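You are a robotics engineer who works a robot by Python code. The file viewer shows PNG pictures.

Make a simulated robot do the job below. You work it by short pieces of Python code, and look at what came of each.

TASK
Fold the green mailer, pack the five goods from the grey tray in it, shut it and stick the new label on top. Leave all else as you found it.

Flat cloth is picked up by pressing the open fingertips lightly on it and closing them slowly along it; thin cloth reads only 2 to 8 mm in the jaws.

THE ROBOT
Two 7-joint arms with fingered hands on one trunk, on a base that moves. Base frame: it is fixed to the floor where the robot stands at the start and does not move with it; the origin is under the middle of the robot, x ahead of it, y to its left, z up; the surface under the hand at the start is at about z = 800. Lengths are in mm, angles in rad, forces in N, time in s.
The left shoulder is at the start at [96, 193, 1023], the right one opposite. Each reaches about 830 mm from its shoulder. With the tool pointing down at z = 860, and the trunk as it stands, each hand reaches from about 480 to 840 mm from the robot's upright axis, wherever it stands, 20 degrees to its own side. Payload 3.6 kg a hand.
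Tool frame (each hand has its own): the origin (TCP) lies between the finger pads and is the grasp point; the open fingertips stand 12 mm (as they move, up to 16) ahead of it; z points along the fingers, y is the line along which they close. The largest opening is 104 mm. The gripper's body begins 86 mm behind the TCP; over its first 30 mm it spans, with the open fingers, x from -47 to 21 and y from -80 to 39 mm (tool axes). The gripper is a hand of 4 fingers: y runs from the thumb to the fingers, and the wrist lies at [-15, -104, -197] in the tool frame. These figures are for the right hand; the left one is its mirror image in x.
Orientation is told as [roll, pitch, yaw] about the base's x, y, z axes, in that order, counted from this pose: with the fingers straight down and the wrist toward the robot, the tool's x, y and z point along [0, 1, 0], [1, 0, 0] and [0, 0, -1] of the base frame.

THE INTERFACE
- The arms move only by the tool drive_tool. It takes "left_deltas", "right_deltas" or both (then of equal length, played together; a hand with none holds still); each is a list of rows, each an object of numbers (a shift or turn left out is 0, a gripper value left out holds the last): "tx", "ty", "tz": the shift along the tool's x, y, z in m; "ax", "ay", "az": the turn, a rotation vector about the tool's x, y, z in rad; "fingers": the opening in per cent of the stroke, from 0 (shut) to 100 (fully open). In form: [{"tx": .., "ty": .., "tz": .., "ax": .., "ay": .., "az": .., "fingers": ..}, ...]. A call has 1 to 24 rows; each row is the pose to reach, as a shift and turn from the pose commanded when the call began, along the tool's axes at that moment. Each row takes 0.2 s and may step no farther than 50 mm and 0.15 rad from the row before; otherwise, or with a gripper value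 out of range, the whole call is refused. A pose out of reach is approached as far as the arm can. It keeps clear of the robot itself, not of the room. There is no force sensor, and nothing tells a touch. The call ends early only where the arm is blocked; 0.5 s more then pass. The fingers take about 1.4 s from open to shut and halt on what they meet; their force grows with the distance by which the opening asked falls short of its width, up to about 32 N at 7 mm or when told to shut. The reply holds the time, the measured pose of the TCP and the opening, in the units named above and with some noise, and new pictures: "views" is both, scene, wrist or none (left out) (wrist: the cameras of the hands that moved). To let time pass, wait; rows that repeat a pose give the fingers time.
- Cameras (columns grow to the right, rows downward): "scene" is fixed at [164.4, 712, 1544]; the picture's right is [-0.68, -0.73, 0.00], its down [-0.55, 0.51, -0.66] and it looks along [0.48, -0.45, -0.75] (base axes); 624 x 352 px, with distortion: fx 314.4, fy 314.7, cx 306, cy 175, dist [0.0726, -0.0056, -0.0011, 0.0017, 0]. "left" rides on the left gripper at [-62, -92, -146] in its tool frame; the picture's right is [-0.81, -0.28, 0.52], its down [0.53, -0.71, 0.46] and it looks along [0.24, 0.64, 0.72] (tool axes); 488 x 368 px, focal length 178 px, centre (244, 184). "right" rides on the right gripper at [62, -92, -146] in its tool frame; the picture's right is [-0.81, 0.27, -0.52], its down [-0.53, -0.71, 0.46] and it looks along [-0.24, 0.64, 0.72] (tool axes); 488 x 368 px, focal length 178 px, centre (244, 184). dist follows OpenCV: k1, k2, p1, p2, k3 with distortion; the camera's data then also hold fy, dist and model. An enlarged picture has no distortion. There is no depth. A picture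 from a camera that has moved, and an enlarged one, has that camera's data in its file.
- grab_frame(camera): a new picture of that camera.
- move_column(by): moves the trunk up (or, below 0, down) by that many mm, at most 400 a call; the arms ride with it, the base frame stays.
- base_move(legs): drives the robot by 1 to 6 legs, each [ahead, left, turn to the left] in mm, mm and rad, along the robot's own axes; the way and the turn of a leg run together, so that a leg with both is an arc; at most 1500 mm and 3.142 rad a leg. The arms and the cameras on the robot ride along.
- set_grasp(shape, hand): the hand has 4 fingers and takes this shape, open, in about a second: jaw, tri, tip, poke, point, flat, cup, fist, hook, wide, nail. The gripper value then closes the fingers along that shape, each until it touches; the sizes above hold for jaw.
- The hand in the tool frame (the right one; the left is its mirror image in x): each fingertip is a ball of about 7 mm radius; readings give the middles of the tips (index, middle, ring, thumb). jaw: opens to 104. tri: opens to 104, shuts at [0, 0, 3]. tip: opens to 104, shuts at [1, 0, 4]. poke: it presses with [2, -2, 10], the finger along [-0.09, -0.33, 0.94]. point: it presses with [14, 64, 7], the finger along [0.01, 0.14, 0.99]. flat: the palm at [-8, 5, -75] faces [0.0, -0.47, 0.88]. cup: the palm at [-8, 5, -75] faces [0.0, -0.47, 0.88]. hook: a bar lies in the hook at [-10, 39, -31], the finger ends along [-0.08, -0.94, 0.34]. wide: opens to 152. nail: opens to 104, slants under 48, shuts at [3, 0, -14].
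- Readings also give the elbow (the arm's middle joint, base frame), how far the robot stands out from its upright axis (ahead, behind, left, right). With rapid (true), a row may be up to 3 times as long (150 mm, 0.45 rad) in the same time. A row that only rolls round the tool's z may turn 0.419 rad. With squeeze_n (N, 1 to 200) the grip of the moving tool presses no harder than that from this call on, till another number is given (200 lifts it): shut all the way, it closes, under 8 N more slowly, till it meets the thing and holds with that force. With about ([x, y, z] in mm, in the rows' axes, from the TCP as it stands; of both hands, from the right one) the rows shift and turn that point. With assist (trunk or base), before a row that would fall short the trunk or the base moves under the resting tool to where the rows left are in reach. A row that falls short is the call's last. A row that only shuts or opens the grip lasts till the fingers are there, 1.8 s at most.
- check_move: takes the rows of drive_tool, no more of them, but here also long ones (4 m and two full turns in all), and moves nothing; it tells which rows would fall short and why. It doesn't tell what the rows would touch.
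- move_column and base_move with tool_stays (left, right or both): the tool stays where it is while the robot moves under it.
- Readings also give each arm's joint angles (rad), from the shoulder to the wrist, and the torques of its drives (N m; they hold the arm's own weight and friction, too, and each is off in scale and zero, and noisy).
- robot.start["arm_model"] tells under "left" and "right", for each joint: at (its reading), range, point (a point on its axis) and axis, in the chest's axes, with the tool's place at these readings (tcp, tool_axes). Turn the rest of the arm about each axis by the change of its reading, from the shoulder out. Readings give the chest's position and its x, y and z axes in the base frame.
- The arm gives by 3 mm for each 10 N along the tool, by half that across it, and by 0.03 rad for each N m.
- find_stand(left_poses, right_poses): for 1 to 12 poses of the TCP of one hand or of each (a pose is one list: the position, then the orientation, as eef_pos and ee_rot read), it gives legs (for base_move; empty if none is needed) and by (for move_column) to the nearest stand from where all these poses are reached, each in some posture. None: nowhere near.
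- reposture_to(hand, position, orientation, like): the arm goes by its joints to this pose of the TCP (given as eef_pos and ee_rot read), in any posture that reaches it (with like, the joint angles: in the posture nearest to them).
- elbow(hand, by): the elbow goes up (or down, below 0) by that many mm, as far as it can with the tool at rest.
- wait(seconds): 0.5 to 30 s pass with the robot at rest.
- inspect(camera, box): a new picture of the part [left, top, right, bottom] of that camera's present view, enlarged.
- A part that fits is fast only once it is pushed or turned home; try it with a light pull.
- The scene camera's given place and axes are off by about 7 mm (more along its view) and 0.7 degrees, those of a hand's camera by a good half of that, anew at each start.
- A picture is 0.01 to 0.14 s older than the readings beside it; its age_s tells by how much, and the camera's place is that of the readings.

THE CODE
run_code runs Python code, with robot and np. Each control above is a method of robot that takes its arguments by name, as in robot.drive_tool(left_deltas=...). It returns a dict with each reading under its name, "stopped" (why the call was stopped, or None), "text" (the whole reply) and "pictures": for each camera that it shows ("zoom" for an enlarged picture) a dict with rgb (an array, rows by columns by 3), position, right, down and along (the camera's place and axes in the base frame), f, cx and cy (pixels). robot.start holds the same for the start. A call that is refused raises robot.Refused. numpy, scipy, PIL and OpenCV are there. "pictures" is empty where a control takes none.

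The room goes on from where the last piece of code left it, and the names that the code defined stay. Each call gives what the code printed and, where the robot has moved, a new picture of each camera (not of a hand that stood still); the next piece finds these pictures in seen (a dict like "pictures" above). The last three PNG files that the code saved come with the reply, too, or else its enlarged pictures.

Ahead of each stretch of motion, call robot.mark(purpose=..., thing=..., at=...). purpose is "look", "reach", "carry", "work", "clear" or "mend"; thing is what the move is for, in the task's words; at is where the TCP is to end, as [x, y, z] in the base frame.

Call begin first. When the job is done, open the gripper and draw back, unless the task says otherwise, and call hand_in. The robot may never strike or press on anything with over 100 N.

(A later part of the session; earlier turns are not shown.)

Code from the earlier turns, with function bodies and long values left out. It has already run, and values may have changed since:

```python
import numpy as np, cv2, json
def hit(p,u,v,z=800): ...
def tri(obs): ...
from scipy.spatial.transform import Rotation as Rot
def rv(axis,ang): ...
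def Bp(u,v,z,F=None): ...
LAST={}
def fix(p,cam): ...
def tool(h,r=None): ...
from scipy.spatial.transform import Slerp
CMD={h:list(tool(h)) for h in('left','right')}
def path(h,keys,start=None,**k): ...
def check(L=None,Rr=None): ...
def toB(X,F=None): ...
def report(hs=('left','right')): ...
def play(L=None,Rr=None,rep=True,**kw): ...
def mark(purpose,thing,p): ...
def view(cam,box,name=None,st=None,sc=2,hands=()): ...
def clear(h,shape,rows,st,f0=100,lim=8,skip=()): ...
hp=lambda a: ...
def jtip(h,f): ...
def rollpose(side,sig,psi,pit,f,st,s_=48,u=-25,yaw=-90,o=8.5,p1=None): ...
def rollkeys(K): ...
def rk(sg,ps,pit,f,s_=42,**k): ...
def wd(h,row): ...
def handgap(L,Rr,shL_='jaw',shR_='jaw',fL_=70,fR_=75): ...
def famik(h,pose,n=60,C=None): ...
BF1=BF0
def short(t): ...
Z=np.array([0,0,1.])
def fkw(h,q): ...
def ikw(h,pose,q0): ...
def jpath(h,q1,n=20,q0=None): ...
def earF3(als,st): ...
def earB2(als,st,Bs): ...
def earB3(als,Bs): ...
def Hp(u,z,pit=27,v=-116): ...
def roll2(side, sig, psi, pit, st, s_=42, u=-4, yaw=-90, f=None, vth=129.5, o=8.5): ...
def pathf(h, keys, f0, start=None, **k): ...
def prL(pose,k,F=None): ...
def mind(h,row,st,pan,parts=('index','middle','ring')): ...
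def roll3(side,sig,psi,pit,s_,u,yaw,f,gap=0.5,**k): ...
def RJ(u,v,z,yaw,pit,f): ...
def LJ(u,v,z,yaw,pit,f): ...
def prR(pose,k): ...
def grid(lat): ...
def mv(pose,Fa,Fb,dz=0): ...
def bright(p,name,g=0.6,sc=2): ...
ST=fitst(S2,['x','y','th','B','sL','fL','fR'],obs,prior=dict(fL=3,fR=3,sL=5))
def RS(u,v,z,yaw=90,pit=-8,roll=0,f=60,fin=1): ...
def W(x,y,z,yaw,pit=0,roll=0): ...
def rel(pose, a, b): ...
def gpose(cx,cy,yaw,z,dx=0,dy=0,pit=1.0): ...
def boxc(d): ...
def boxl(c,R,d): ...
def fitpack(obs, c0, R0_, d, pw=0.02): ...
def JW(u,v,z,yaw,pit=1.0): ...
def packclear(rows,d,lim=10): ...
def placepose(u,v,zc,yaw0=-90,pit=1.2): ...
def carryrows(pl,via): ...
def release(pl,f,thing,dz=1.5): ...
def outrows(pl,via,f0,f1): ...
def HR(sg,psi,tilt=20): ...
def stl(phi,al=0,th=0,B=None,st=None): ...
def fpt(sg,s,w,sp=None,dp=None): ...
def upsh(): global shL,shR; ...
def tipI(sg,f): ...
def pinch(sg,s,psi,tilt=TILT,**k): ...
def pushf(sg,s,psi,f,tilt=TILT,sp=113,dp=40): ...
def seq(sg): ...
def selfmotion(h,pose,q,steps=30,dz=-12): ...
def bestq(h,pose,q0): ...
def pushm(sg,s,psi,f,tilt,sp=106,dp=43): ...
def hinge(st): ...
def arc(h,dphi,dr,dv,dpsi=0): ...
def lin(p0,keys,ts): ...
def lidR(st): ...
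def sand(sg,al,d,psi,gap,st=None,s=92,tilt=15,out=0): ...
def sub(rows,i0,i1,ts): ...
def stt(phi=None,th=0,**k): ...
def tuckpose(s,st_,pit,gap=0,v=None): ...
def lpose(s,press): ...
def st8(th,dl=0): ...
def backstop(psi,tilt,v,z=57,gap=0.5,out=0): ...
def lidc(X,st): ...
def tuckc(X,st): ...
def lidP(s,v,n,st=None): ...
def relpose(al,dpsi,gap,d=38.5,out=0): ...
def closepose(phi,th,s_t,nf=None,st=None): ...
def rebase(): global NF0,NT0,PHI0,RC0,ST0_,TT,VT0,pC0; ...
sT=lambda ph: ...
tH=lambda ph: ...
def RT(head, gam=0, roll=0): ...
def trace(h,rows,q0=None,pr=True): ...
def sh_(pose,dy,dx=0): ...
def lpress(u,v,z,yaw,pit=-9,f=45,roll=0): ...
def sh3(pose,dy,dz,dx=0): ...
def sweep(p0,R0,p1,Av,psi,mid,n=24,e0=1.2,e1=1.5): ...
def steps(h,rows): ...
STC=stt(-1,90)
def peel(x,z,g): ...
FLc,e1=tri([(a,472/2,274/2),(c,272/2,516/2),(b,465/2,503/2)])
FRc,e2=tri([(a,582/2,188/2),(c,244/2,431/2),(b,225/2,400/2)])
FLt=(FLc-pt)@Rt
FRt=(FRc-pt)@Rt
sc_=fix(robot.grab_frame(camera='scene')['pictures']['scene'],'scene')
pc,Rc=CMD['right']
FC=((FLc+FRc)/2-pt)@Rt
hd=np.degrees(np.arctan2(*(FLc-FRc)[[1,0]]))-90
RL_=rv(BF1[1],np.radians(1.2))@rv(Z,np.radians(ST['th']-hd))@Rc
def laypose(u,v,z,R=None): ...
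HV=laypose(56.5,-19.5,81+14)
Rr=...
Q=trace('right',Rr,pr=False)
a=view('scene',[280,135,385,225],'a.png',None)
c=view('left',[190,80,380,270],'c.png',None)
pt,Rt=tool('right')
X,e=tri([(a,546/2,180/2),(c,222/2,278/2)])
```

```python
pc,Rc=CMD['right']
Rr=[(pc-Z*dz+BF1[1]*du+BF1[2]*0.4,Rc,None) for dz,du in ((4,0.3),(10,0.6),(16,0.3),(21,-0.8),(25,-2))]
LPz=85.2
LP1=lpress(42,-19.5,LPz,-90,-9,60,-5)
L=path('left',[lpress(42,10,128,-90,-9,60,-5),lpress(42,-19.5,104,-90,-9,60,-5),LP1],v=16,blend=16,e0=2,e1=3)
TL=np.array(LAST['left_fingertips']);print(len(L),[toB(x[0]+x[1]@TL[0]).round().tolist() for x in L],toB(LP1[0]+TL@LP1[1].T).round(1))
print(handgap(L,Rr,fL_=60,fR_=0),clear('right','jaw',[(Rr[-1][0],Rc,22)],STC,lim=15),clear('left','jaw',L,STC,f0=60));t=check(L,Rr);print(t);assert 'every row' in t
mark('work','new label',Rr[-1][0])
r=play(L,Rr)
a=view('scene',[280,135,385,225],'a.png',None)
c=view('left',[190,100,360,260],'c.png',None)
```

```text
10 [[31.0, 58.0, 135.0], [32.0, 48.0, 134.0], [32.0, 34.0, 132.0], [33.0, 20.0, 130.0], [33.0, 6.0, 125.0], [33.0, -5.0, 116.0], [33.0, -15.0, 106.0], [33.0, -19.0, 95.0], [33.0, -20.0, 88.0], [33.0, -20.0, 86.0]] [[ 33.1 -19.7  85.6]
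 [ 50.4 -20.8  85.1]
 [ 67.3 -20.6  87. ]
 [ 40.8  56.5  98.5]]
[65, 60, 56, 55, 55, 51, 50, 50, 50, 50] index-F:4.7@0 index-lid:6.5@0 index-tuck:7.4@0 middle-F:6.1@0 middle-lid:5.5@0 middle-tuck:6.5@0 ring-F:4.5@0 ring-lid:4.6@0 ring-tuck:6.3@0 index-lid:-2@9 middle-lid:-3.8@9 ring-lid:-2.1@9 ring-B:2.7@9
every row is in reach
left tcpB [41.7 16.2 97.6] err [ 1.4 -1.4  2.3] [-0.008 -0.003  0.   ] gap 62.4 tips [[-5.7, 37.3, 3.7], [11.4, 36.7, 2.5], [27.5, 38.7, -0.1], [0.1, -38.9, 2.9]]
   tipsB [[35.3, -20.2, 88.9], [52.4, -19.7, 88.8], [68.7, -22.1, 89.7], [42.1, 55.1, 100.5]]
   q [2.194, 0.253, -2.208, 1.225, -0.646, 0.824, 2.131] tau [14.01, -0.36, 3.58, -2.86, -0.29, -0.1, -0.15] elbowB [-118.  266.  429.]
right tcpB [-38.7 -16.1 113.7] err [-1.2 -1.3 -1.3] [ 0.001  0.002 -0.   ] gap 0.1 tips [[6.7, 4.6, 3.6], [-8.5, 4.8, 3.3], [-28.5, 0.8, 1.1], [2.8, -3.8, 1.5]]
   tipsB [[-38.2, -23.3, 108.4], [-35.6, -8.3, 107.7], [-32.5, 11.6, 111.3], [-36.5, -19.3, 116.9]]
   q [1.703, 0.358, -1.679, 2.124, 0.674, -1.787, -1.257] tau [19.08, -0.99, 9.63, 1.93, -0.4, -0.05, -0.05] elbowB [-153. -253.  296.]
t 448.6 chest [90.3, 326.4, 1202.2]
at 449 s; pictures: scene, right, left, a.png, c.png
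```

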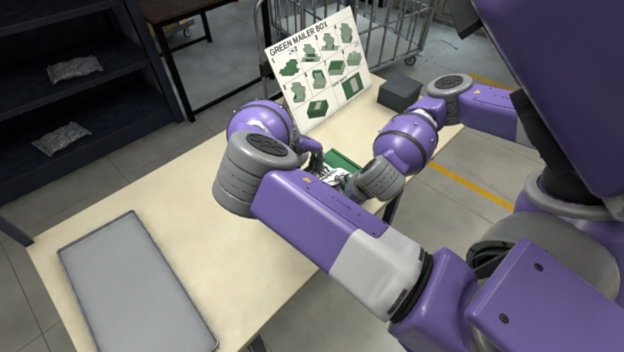

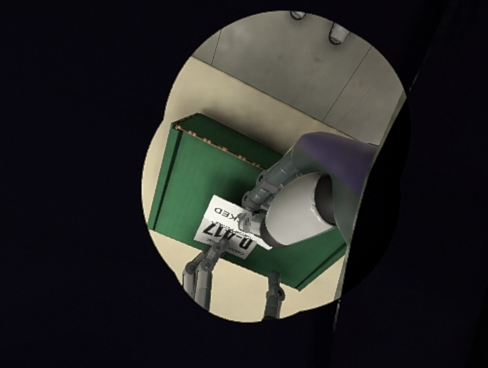

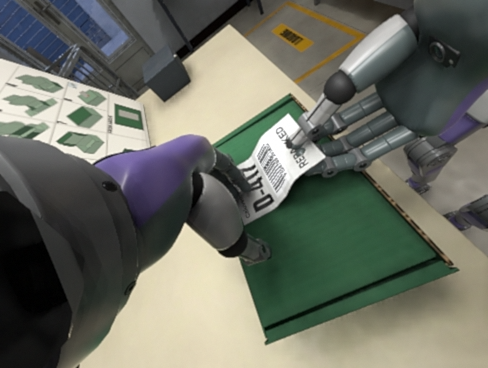

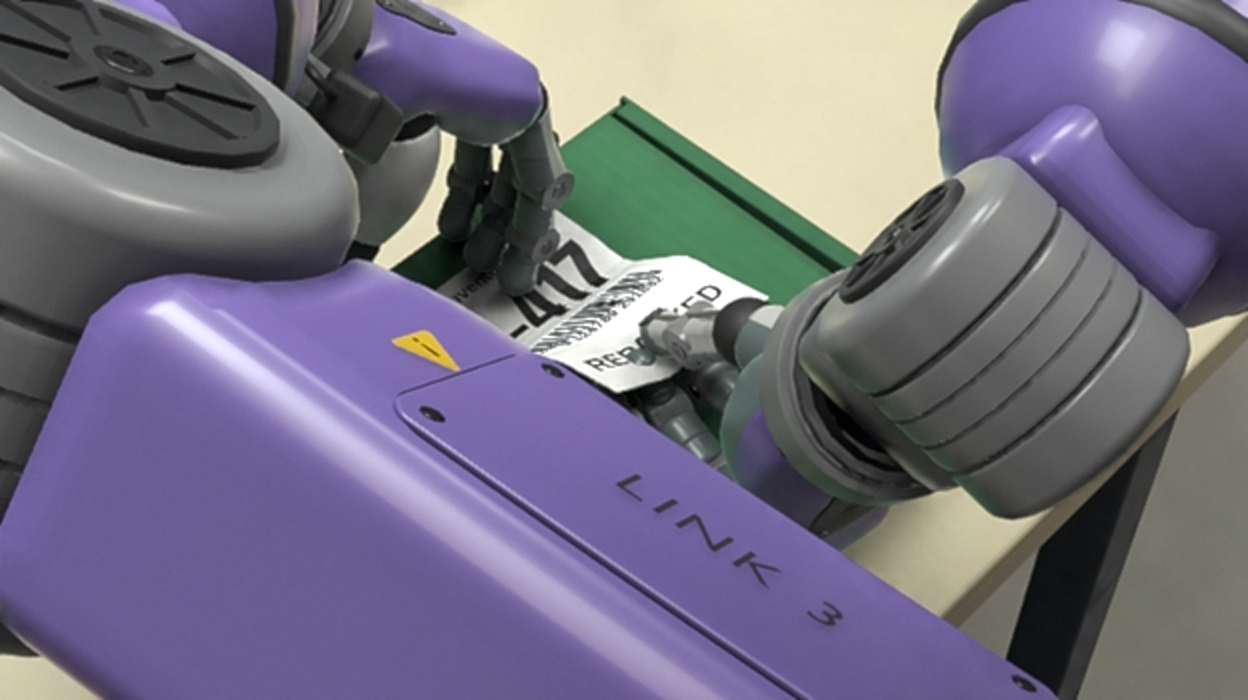

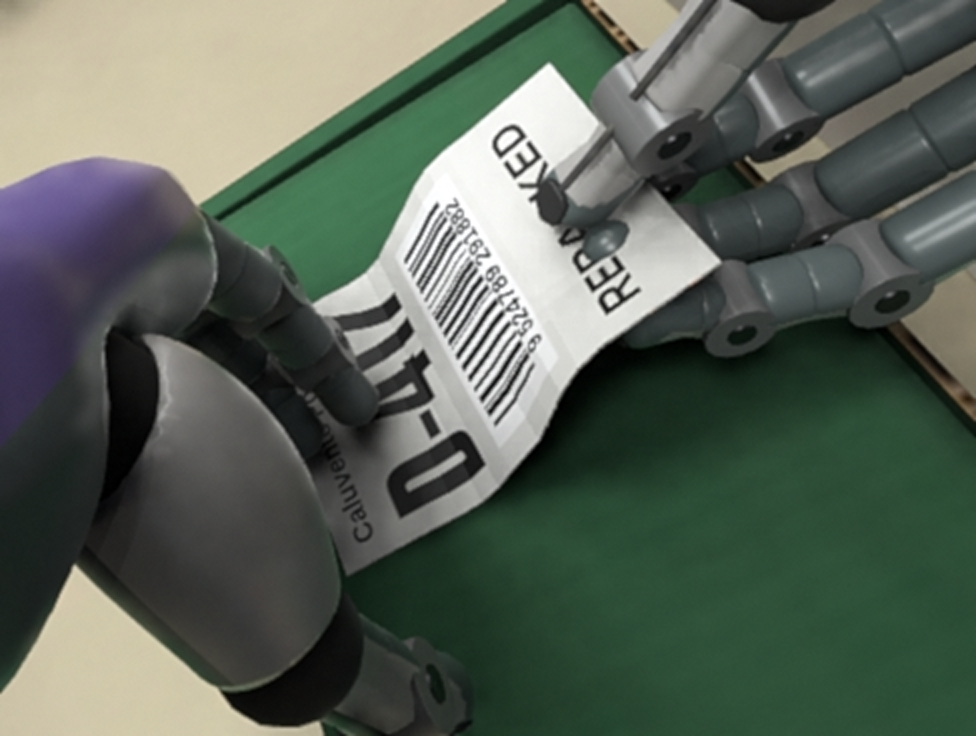

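```python
print('farL',toB(hit(c,350/2,573/2,881)).round(1))
pc,Rc=CMD['right']
Rr=[(pc,Rc,20)]+[(pc-BF1[1]*du+Z*dz,Rc,24) for du,dz in ((5,0.3),(14,0.8),(25,2),(34,4),(39,6))]
print(clear('right','jaw',Rr,STC,lim=6),[wd('right',x) for x in Rr]);t=check(None,Rr);print(t);assert 'every row' in t
mark('clear','new label',Rr[-1][0])
r=play(None,Rr)
c=view('left',[190,100,360,260],'c.png',None)
```

```text
farL [54.8 15.2 81. ]
index-F:5@0 middle-lid:5.8@0 ring-F:3@1 ring-lid:4.6@1 middle-F:5.9@1 ring-tuck:5.6@1 [344, 340, 333, 325, 318, 313]
every row is in reach
right tcpB [-78.9 -14.8 120.3] err [-2.5 -0.  -0.7] [0.001 0.001 0.001] gap 24.8 tips [[5.8, 19.0, 3.9], [-11.3, 20.3, 4.2], [-27.0, 19.6, -0.3], [0.3, -20.3, 2.9]]
   tipsB [[-83.0, -20.8, 101.4], [-79.9, -4.1, 99.3], [-80.8, 12.2, 100.8], [-69.4, -16.2, 138.4]]
   q [1.773, 0.321, -1.766, 2.25, 0.733, -1.841, -1.084] tau [17.85, -0.59, 8.64, 1.43, -0.46, -0.06, -0.06] elbowB [-146. -244.  314.]
t 451.5 chest [89.5, 326.4, 1202.7]
at 452 s; pictures: scene, right, c.png
```

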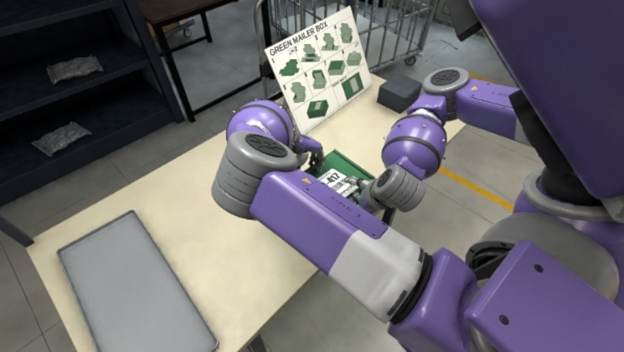

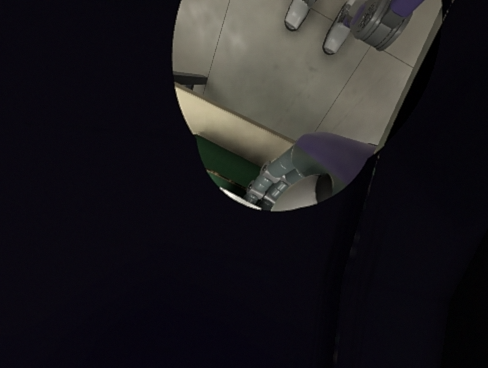

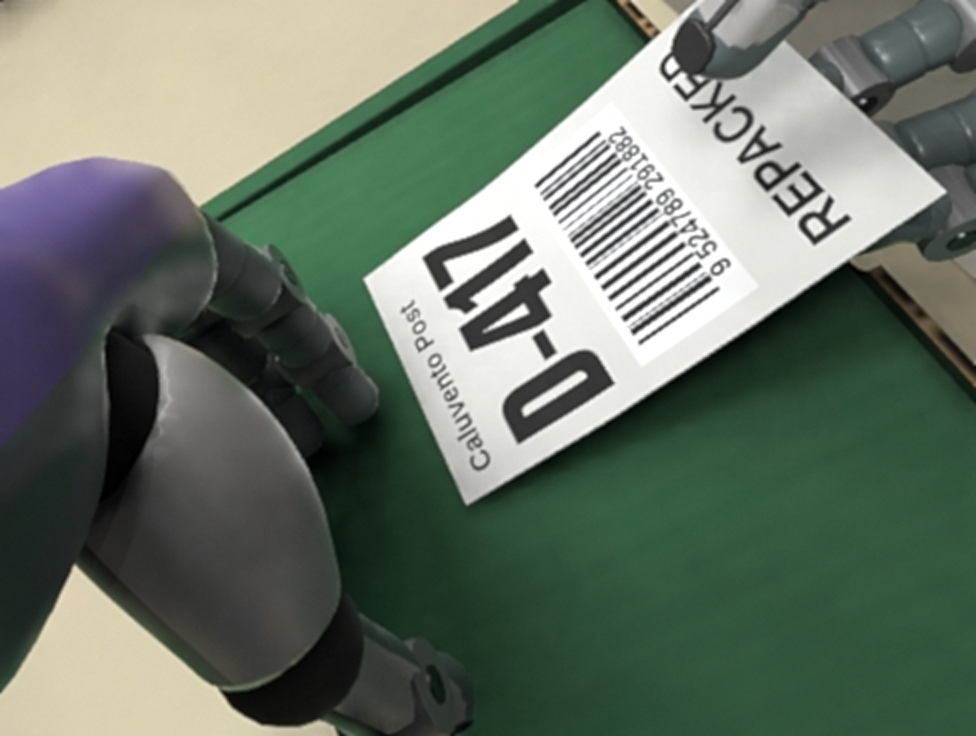

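```python
report(['left'])
a=view('scene',[305,150,385,215],'a.png',None,hands=('right',))
b=view('left',[270,70,390,180],'b.png',None,hands=('right',))
c=view('left',[190,70,390,260],'c.png',None)
```

```text
left tcpB [41.8 16.2 99.2] err [ 1.5 -1.4  3.9] [-0.008 -0.006  0.001] gap 63.5 tips [[-6.7, 37.6, 3.8], [11.0, 39.6, 4.6], [27.5, 38.7, -0.1], [0.1, -38.9, 2.9]]
   tipsB [[34.4, -20.4, 90.5], [52.0, -22.3, 87.9], [68.8, -22.1, 91.4], [42.2, 55.1, 102.1]]
   q [2.201, 0.257, -2.206, 1.232, -0.646, 0.822, 2.131] tau [14.21, -1.08, 3.34, -3.54, -0.28, -0.37, -0.16] elbowB [-115.  269.  430.]
t 451.5 chest [89.5, 326.4, 1202.7]
at 452 s; pictures: a.png, b.png, c.png
```

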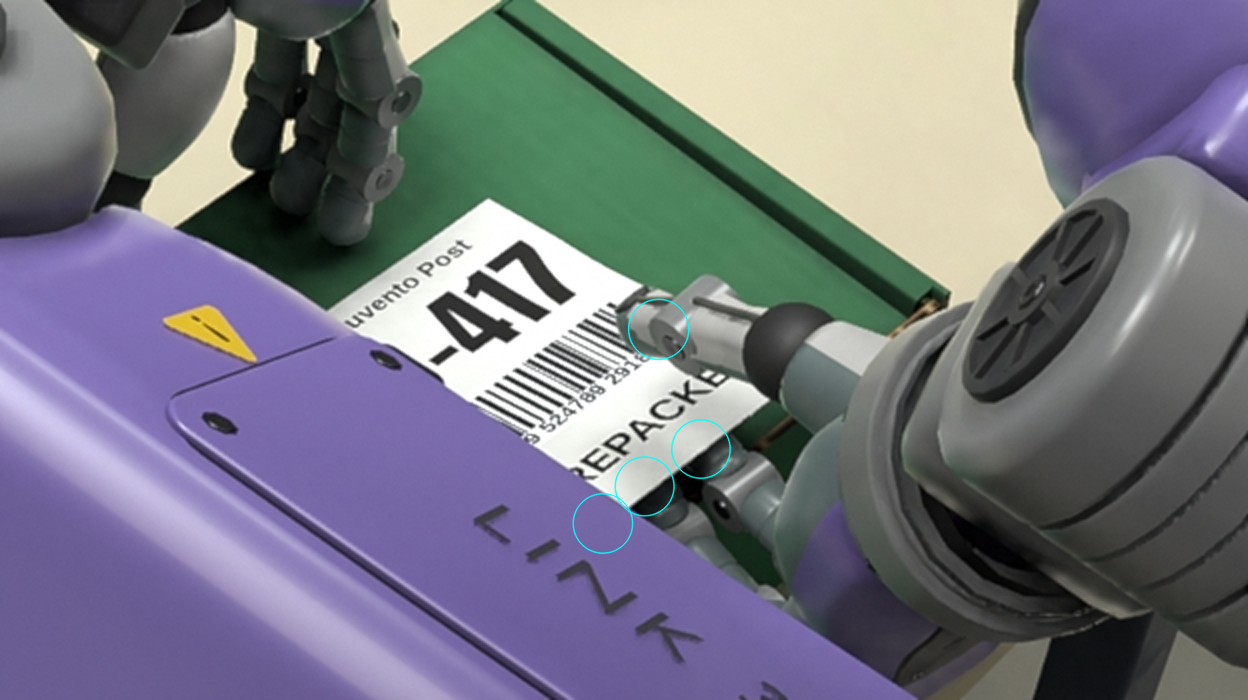

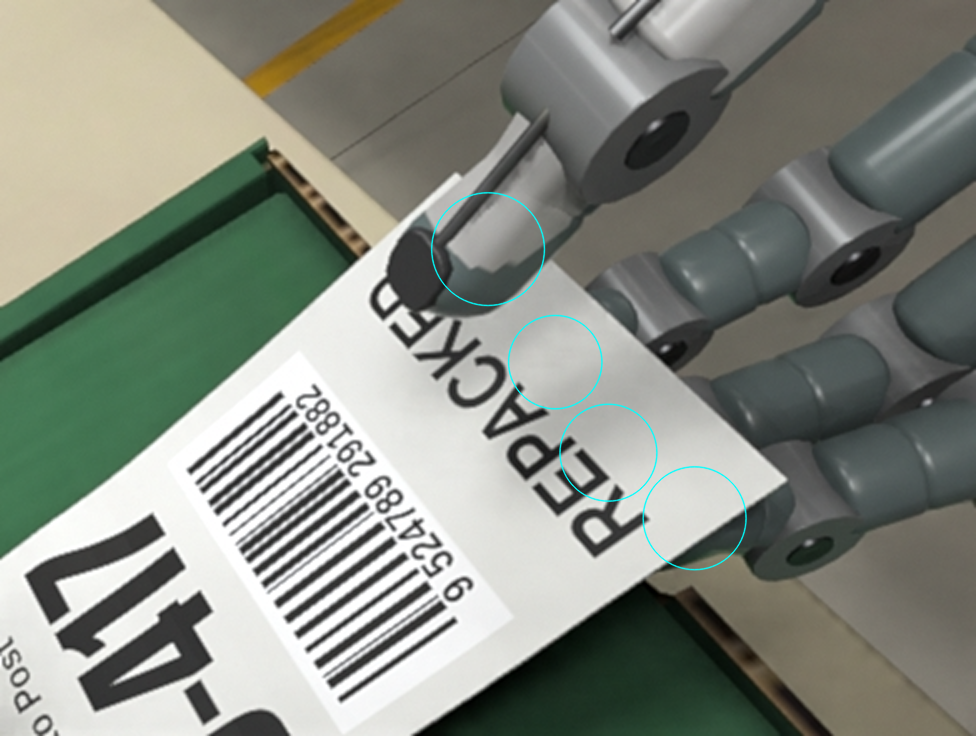

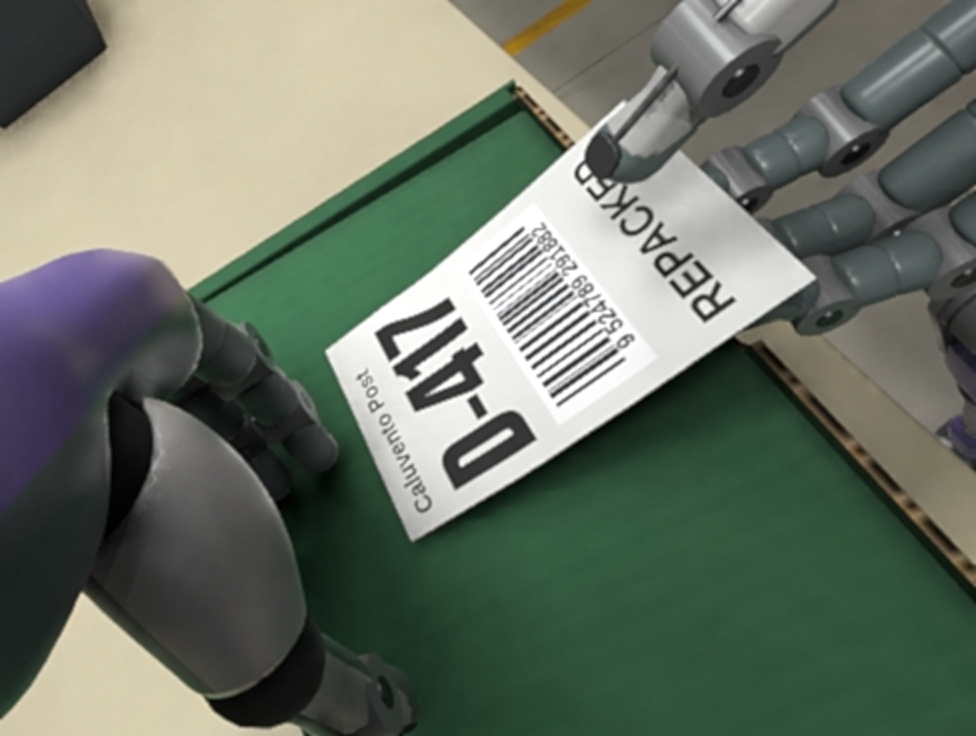

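```python
X1,e1=tri([(a,490/2,198/2),(c,325/2,351/2)]);X2=hit(c,414/2,542/2,X1[2])
print('farR',toB(X1).round(1),e1,'farL',toB(X2).round(1),np.linalg.norm(X1-X2))
for z in (881,883,885): print(z,toB(hit(c,325/2,351/2,z)).round(1),toB(hit(c,414/2,542/2,z)).round(1),toB(hit(a,245,99,z)).round(1))
for z in (908,911,914,917):
    A_=hit(b,787/2,481/2,z);B_=hit(b,455/2,173/2,z);print(z,toB(A_).round(1),toB(B_).round(1),np.linalg.norm(A_-B_).round(1),np.linalg.norm(A_-X2).round(1))
```

```text
farR [ 18.6 -58.8  82.1] [0.0334835759070389, 0.03348357590712592] farL [21.  15.7 82.1] 74.5920232522395
881 [ 18.7 -59.6  81. ] [21.2 15.3 81. ] [ 19.2 -59.6  81. ]
883 [ 18.5 -58.   83. ] [20.9 16.1 83. ] [ 18.1 -58.2  83. ]
885 [ 18.2 -56.5  85. ] [20.6 16.9 85. ] [ 16.9 -56.8  85. ]
908 [-88.4  17.3 108. ] [-90.3 -57.2 108. ] 74.6 112.4
911 [-86.7  18.6 111. ] [-88.7 -54.5 111. ] 73.2 111.6
914 [-85.1  19.9 114. ] [-87.  -51.8 114. ] 71.7 110.9
917 [-83.5  21.2 117. ] [-85.4 -49.1 117. ] 70.3 110.4
at 452 s; pictures: none, as the robot has not moved
```

```python
pc,Rc=CMD['right'];pl,RL0=CMD['left']
R2=rv(Z,np.radians(1.2))@Rc
Rr=[(pc,Rc,0)]+[(pc+BF1[1]*du+Z*dz+BF1[2]*dv,Slerp([0,1],Rot.from_matrix([Rc,R2]))(min(1,du/36)).as_matrix(),None) for du,dz,dv in ((2.5,6,0),(8,11,0),(18,14,0),(29,14.5,0),(37,14,0),(40,13,0))]
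L=[(pl,RL0,None)]+[(pl+Z*dz,RL0,None) for dz in (8,20,30,35)]
print(toB(Rr[-1][0]).round(1),handgap(L,Rr,fL_=60,fR_=0));t=check(L,Rr);print(t);assert 'every row' in t
mark('mend','new label',Rr[-1][0])
r=play(L,Rr,squeeze_n=10)
a=view('scene',[295,145,375,210],'a.png',None)
c=view('left',[190,90,370,260],'c.png',None)
```

```text
[-36.4 -14.9 134. ] [89, 87, 81, 71, 60, 52, 50]
every row is in reach
left tcpB [ 42.4  17.7 128.5] err [ 2.   0.1 -1.8] [ 0.003 -0.     0.003] gap 63.6 tips [[-6.7, 37.6, 3.8], [11.0, 39.6, 4.6], [27.5, 38.7, -0.1], [0.1, -38.9, 2.9]]
   tipsB [[35.0, -18.9, 119.4], [52.5, -20.7, 116.8], [69.4, -20.5, 120.1], [42.7, 56.5, 131.8]]
   q [2.264, 0.262, -2.201, 1.255, -0.635, 0.866, 2.168] tau [17.13, -0.52, 6.12, -3.91, 0.44, -0.08, -0.05] elbowB [-121.  270.  447.]
right tcpB [-38.  -16.  133.3] err [-1.6 -1.1 -0.7] [-0.     0.007  0.002] gap 2.9 tips [[6.1, 14.6, 3.1], [-10.6, 3.2, 3.8], [-27.5, 4.6, 1.1], [1.2, -3.8, 2.2]]
   tipsB [[-41.3, -22.3, 118.8], [-33.9, -6.1, 128.5], [-34.0, 11.0, 127.3], [-34.9, -17.6, 136.2]]
   q [1.876, 0.346, -1.773, 2.157, 0.808, -1.712, -1.175] tau [19.99, -0.47, 9.62, 1.1, -0.35, -0.11, -0.03] elbowB [-138. -251.  344.]
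t 455.2 chest [91.9, 327.0, 1201.8]
at 455 s; pictures: scene, right, left, a.png, c.png
```

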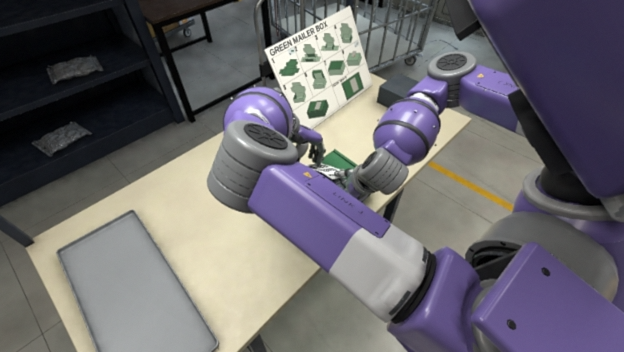

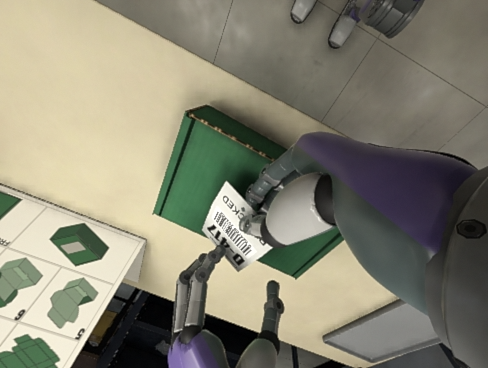

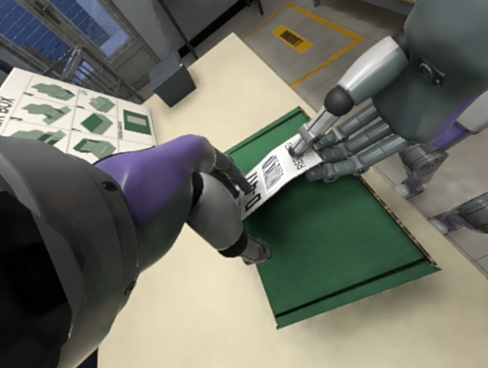

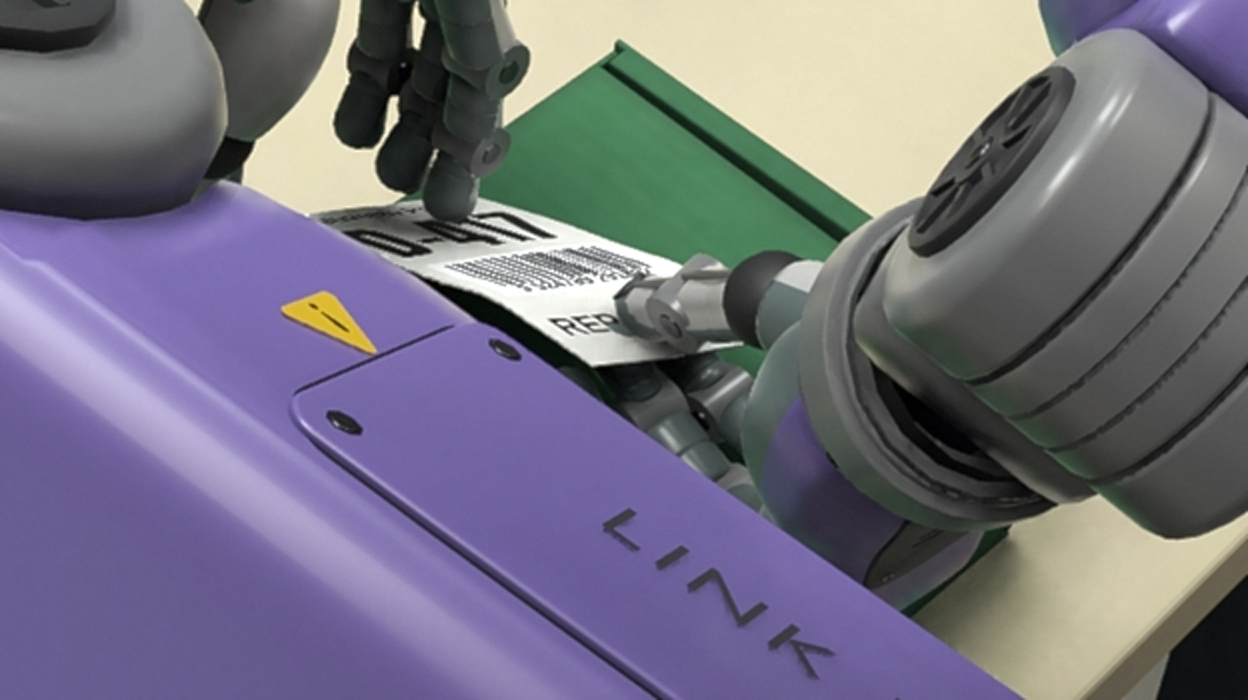

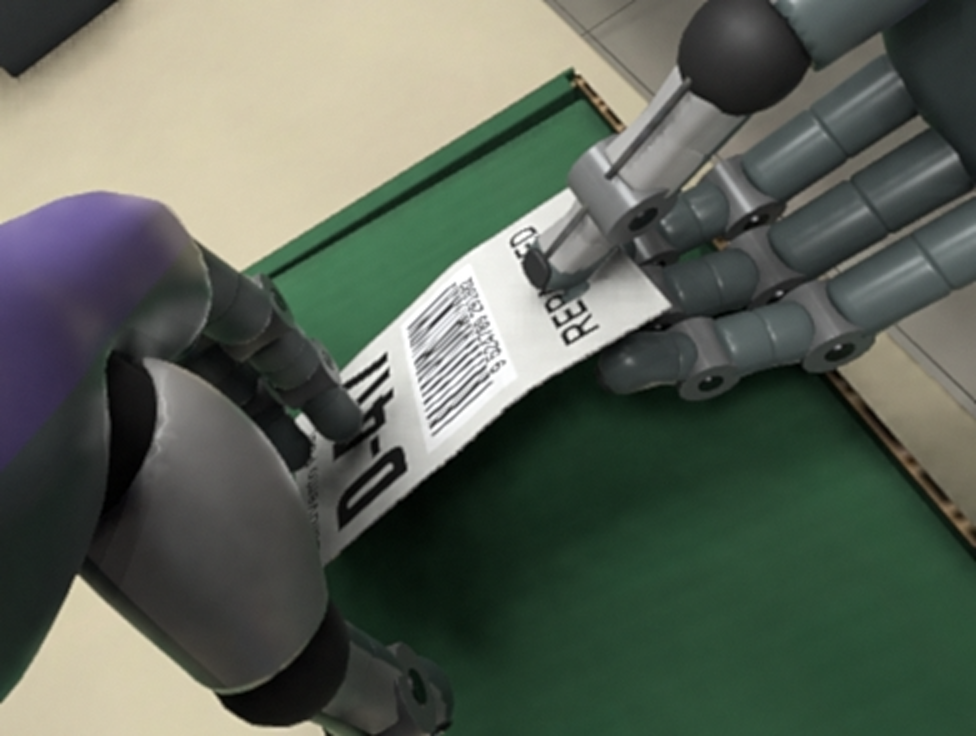

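```python
b=view('right',[175,160,305,290],'b.png',None,hands=('left',))
a=view('scene',[305,160,365,195],'a.png',None,hands=('left','right'))
```

```text
at 455 s; pictures: b.png, a.png
```

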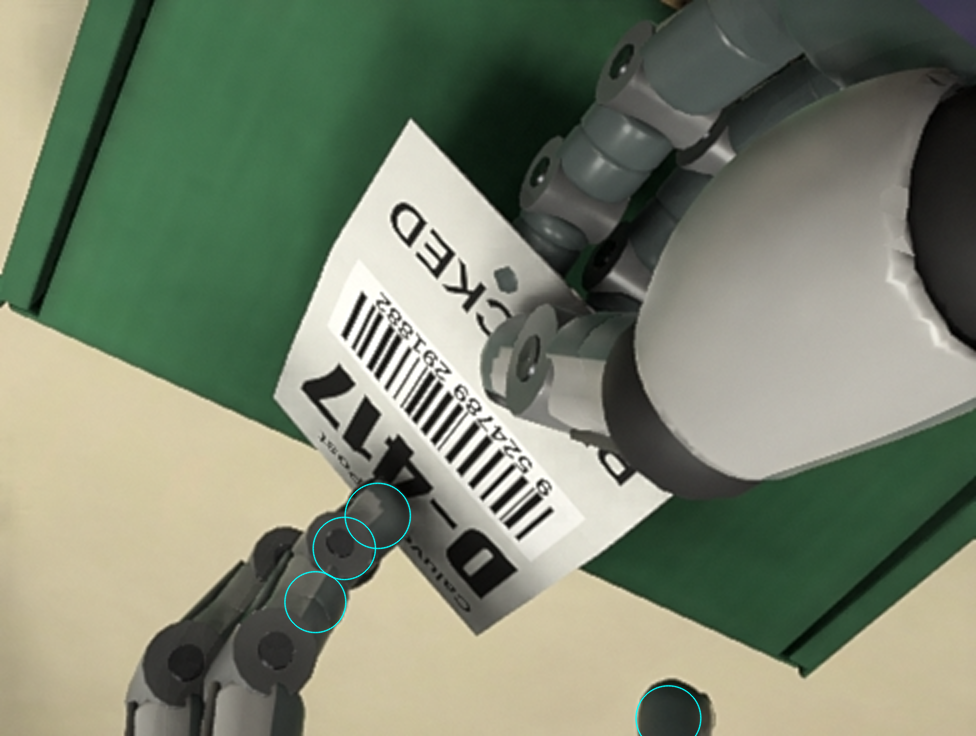

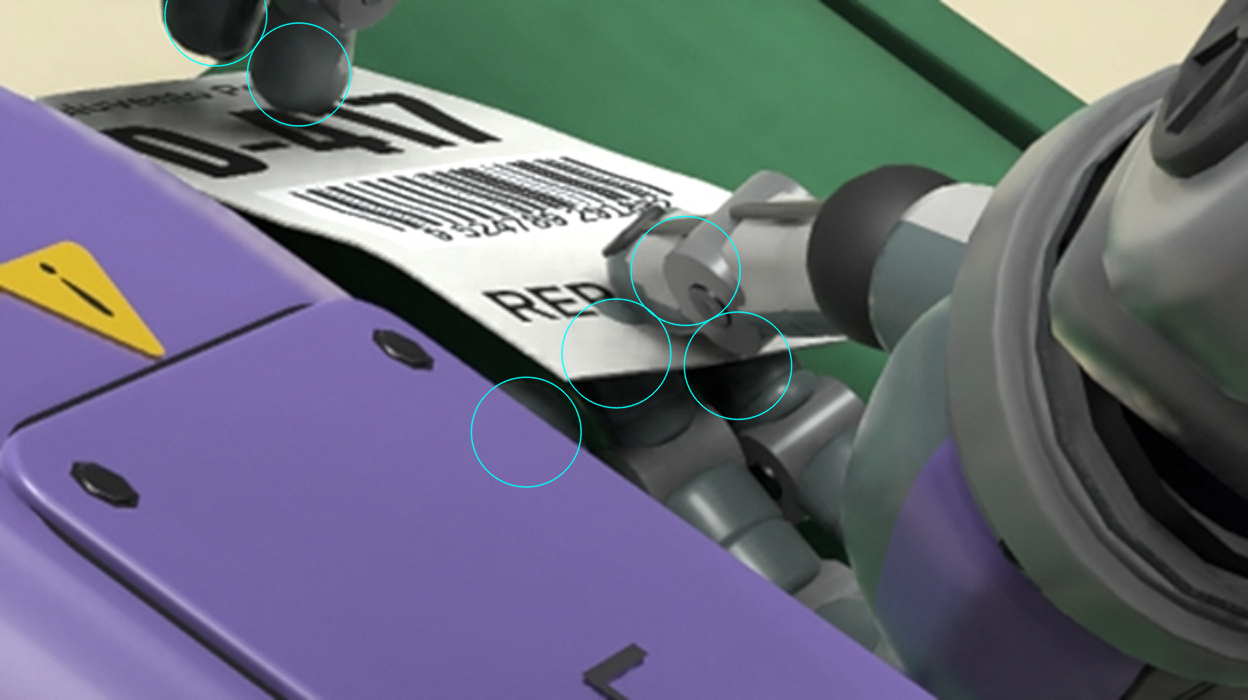

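```python
A_,e1=tri([(a,33/2,98/2),(b,478/2,636/2)]);B_,e2=tri([(a,352/2,66/2),(b,274/2,398/2)]);C_,e3=tri([(a,565/2,380/2),(c,671/2,306/2)])
print('farL',toB(A_).round(1),e1,'\nfarR',toB(B_).round(1),e2,np.linalg.norm(A_-B_),'\nnearL',toB(C_).round(1),e3)
d=A_-B_;d=np.array([d@BF1[1],d@BF1[2],d[2]]);print('roll',np.degrees(np.arctan2(d[2],d[1])),'yaw',-np.degrees(np.arctan2(d[0],d[1])))
print('box',toB(hit(b,803/2,677/2,883)).round(1))
```

```text
farL [ 52.9  13.8 124.8] [0.77379805790237, 0.7737980579022663] 
farR [ 52.3 -48.7  85.4] [0.024119058243443604, 0.024119058243372397] 73.89287450350274 
nearL [-43.5  14.2 149.3] [1.2578223177446015, 1.2578223177445405]
roll 32.24449325581151 yaw -0.5096342202607015
box [ 72.4 118.   83. ]
at 455 s; pictures: none, as the robot has not moved
```

```python
pc,Rc=CMD['right']
mark('mend','new label',pc)
r=play(None,[(pc,Rc,0)],squeeze_n=30)
b=view('right',[175,160,305,290],'b.png',None,hands=('left',))
a=view('scene',[295,145,375,210],'a.png',None)
c=view('left',[190,90,370,260],'c.png',None)
```

```text
right tcpB [-38.  -16.  133.3] err [-1.6 -1.1 -0.7] [-0.001  0.007 -0.001] gap 2.1 tips [[4.8, 12.0, 2.7], [-12.9, 2.6, 2.2], [-27.7, 4.2, 0.3], [1.2, -1.0, 1.8]]
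   tipsB [[-40.6, -21.0, 121.3], [-34.7, -3.6, 129.5], [-34.5, 11.3, 128.0], [-36.2, -17.5, 133.7]]
   q [1.876, 0.346, -1.773, 2.157, 0.808, -1.712, -1.175] tau [19.52, -0.27, 9.34, 1.12, -0.45, 0.0, -0.04] elbowB [-138. -251.  344.]
t 455.9 chest [91.9, 327.0, 1201.8]
at 456 s; pictures: scene, b.png, a.png, c.png
```

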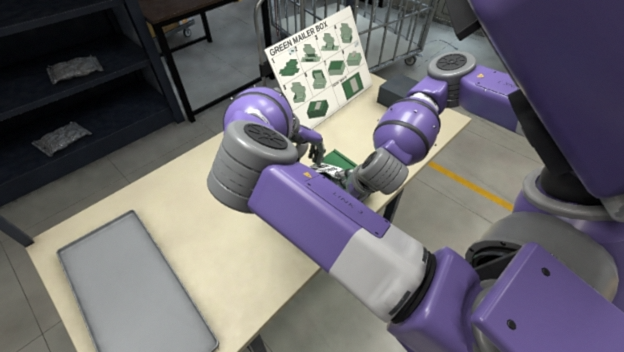

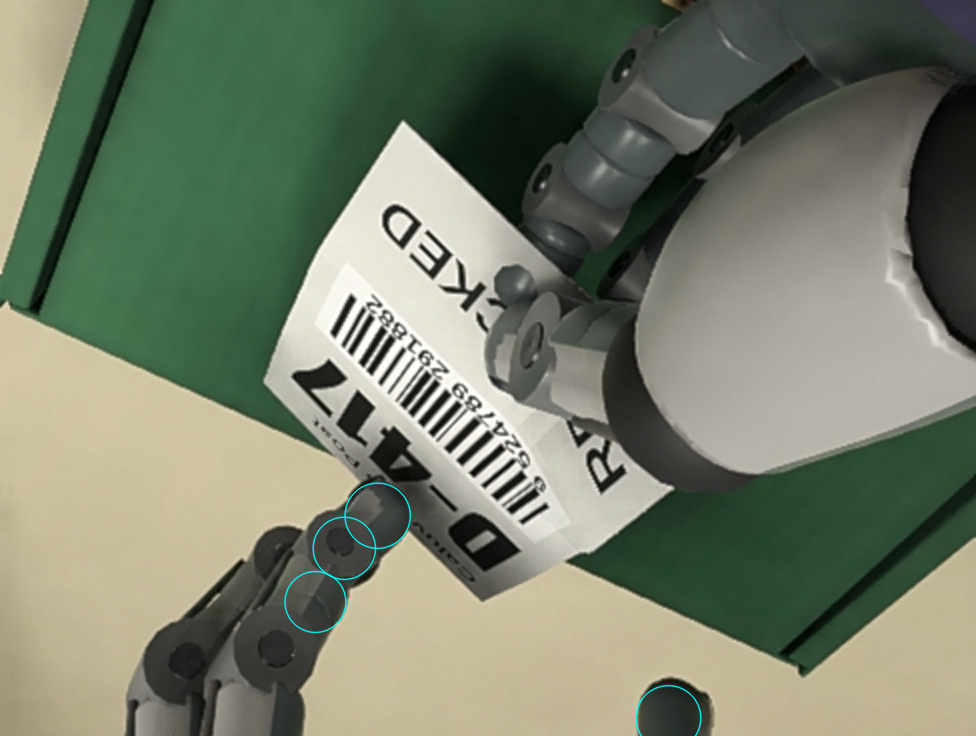

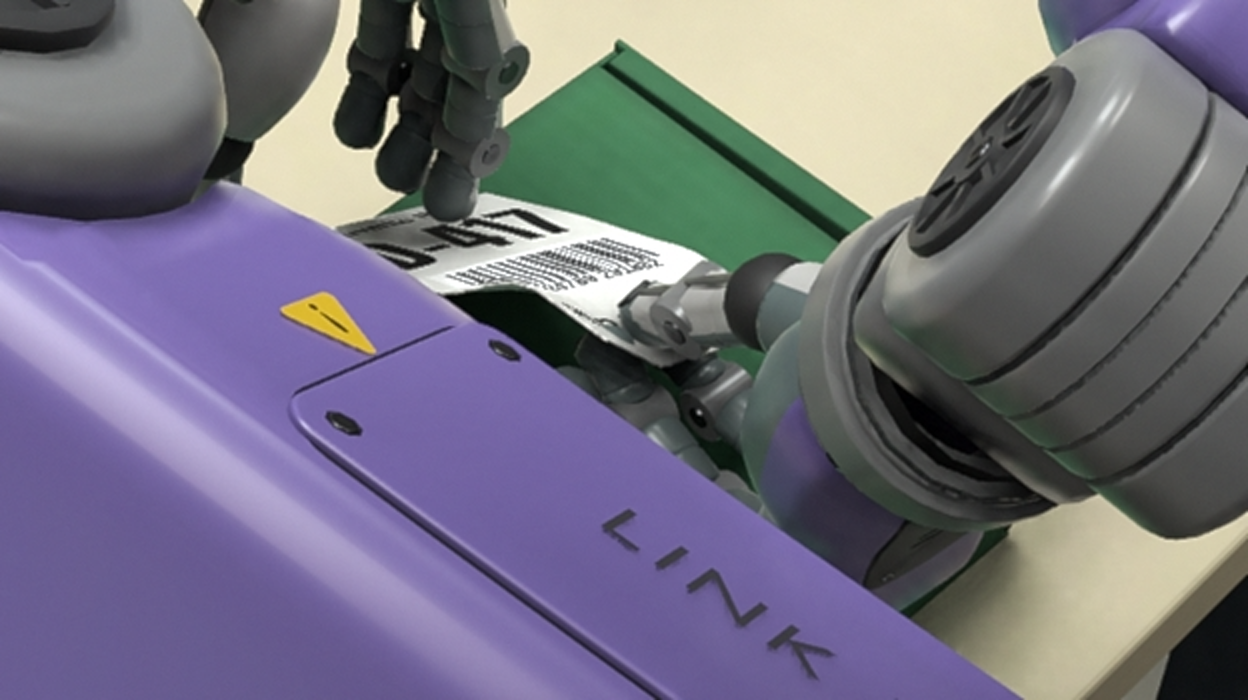

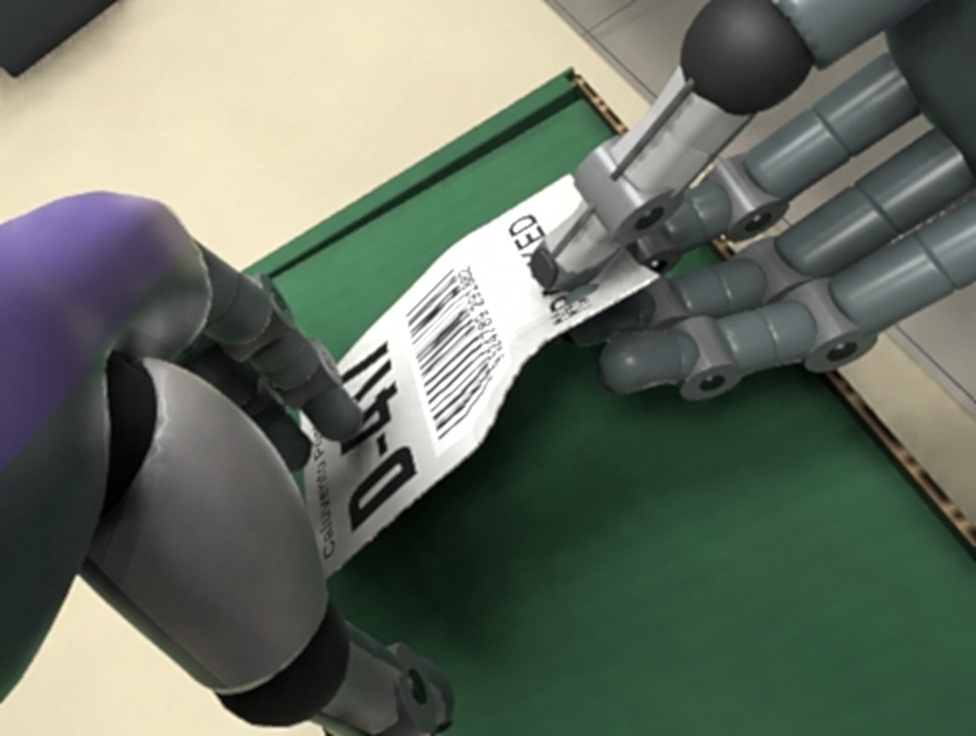

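```python
A_,e1=tri([(a,337/2,228/2),(b,481/2,601/2)]);B_,e2=tri([(a,478/2,192/2),(b,263/2,381/2)])
print('farL',toB(A_).round(1),e1,'\nfarR',toB(B_).round(1),e2,np.linalg.norm(A_-B_))
pc,Rc=CMD['right']
Rr=[(pc-Z*dz-BF1[1]*du+BF1[2]*dv,Rc,f) for dz,du,dv,f in ((3,0.3,0.3,0),(8,0.8,0.8,6),(12,1.2,1.2,13),(14,1.5,1.5,18),(14,1.5,1.5,20))]
print(clear('right','jaw',Rr,STC,lim=8))
mark('mend','new label',Rr[-1][0])
r=play(None,Rr)
b=view('right',[175,160,305,290],'b.png',None,hands=('left',))
a=view('scene',[295,145,375,210],'a.png',None)
c=view('left',[190,90,370,260],'c.png',None)
```

```text
farL [ 45.2  10.3 122.5] [1.1329203703956159, 1.1329203703953745] 
farR [ 56.2 -53.4  79.5] [1.0593342454102923, 1.0593342454102324] 77.56030212181655

right tcpB [-38.1 -14.5 118.2] err [-0.1 -1.1 -1.8] [-0.001  0.007 -0.001] gap 26.6 tips [[6.4, 24.5, 3.7], [-11.6, 17.9, 3.9], [-27.9, 17.9, 0.3], [0.5, -19.1, 2.4]]
   tipsB [[-44.3, -21.0, 94.3], [-38.8, -3.4, 99.5], [-39.3, 13.2, 100.0], [-29.3, -15.7, 135.3]]
   q [1.85, 0.337, -1.799, 2.14, 0.771, -1.698, -1.166] tau [19.73, -0.11, 9.27, 1.02, -0.41, -0.05, -0.05] elbowB [-142. -249.  335.]
t 461.8 chest [91.9, 327.0, 1201.8]
at 462 s; pictures: scene, right, b.png, a.png, c.png
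```

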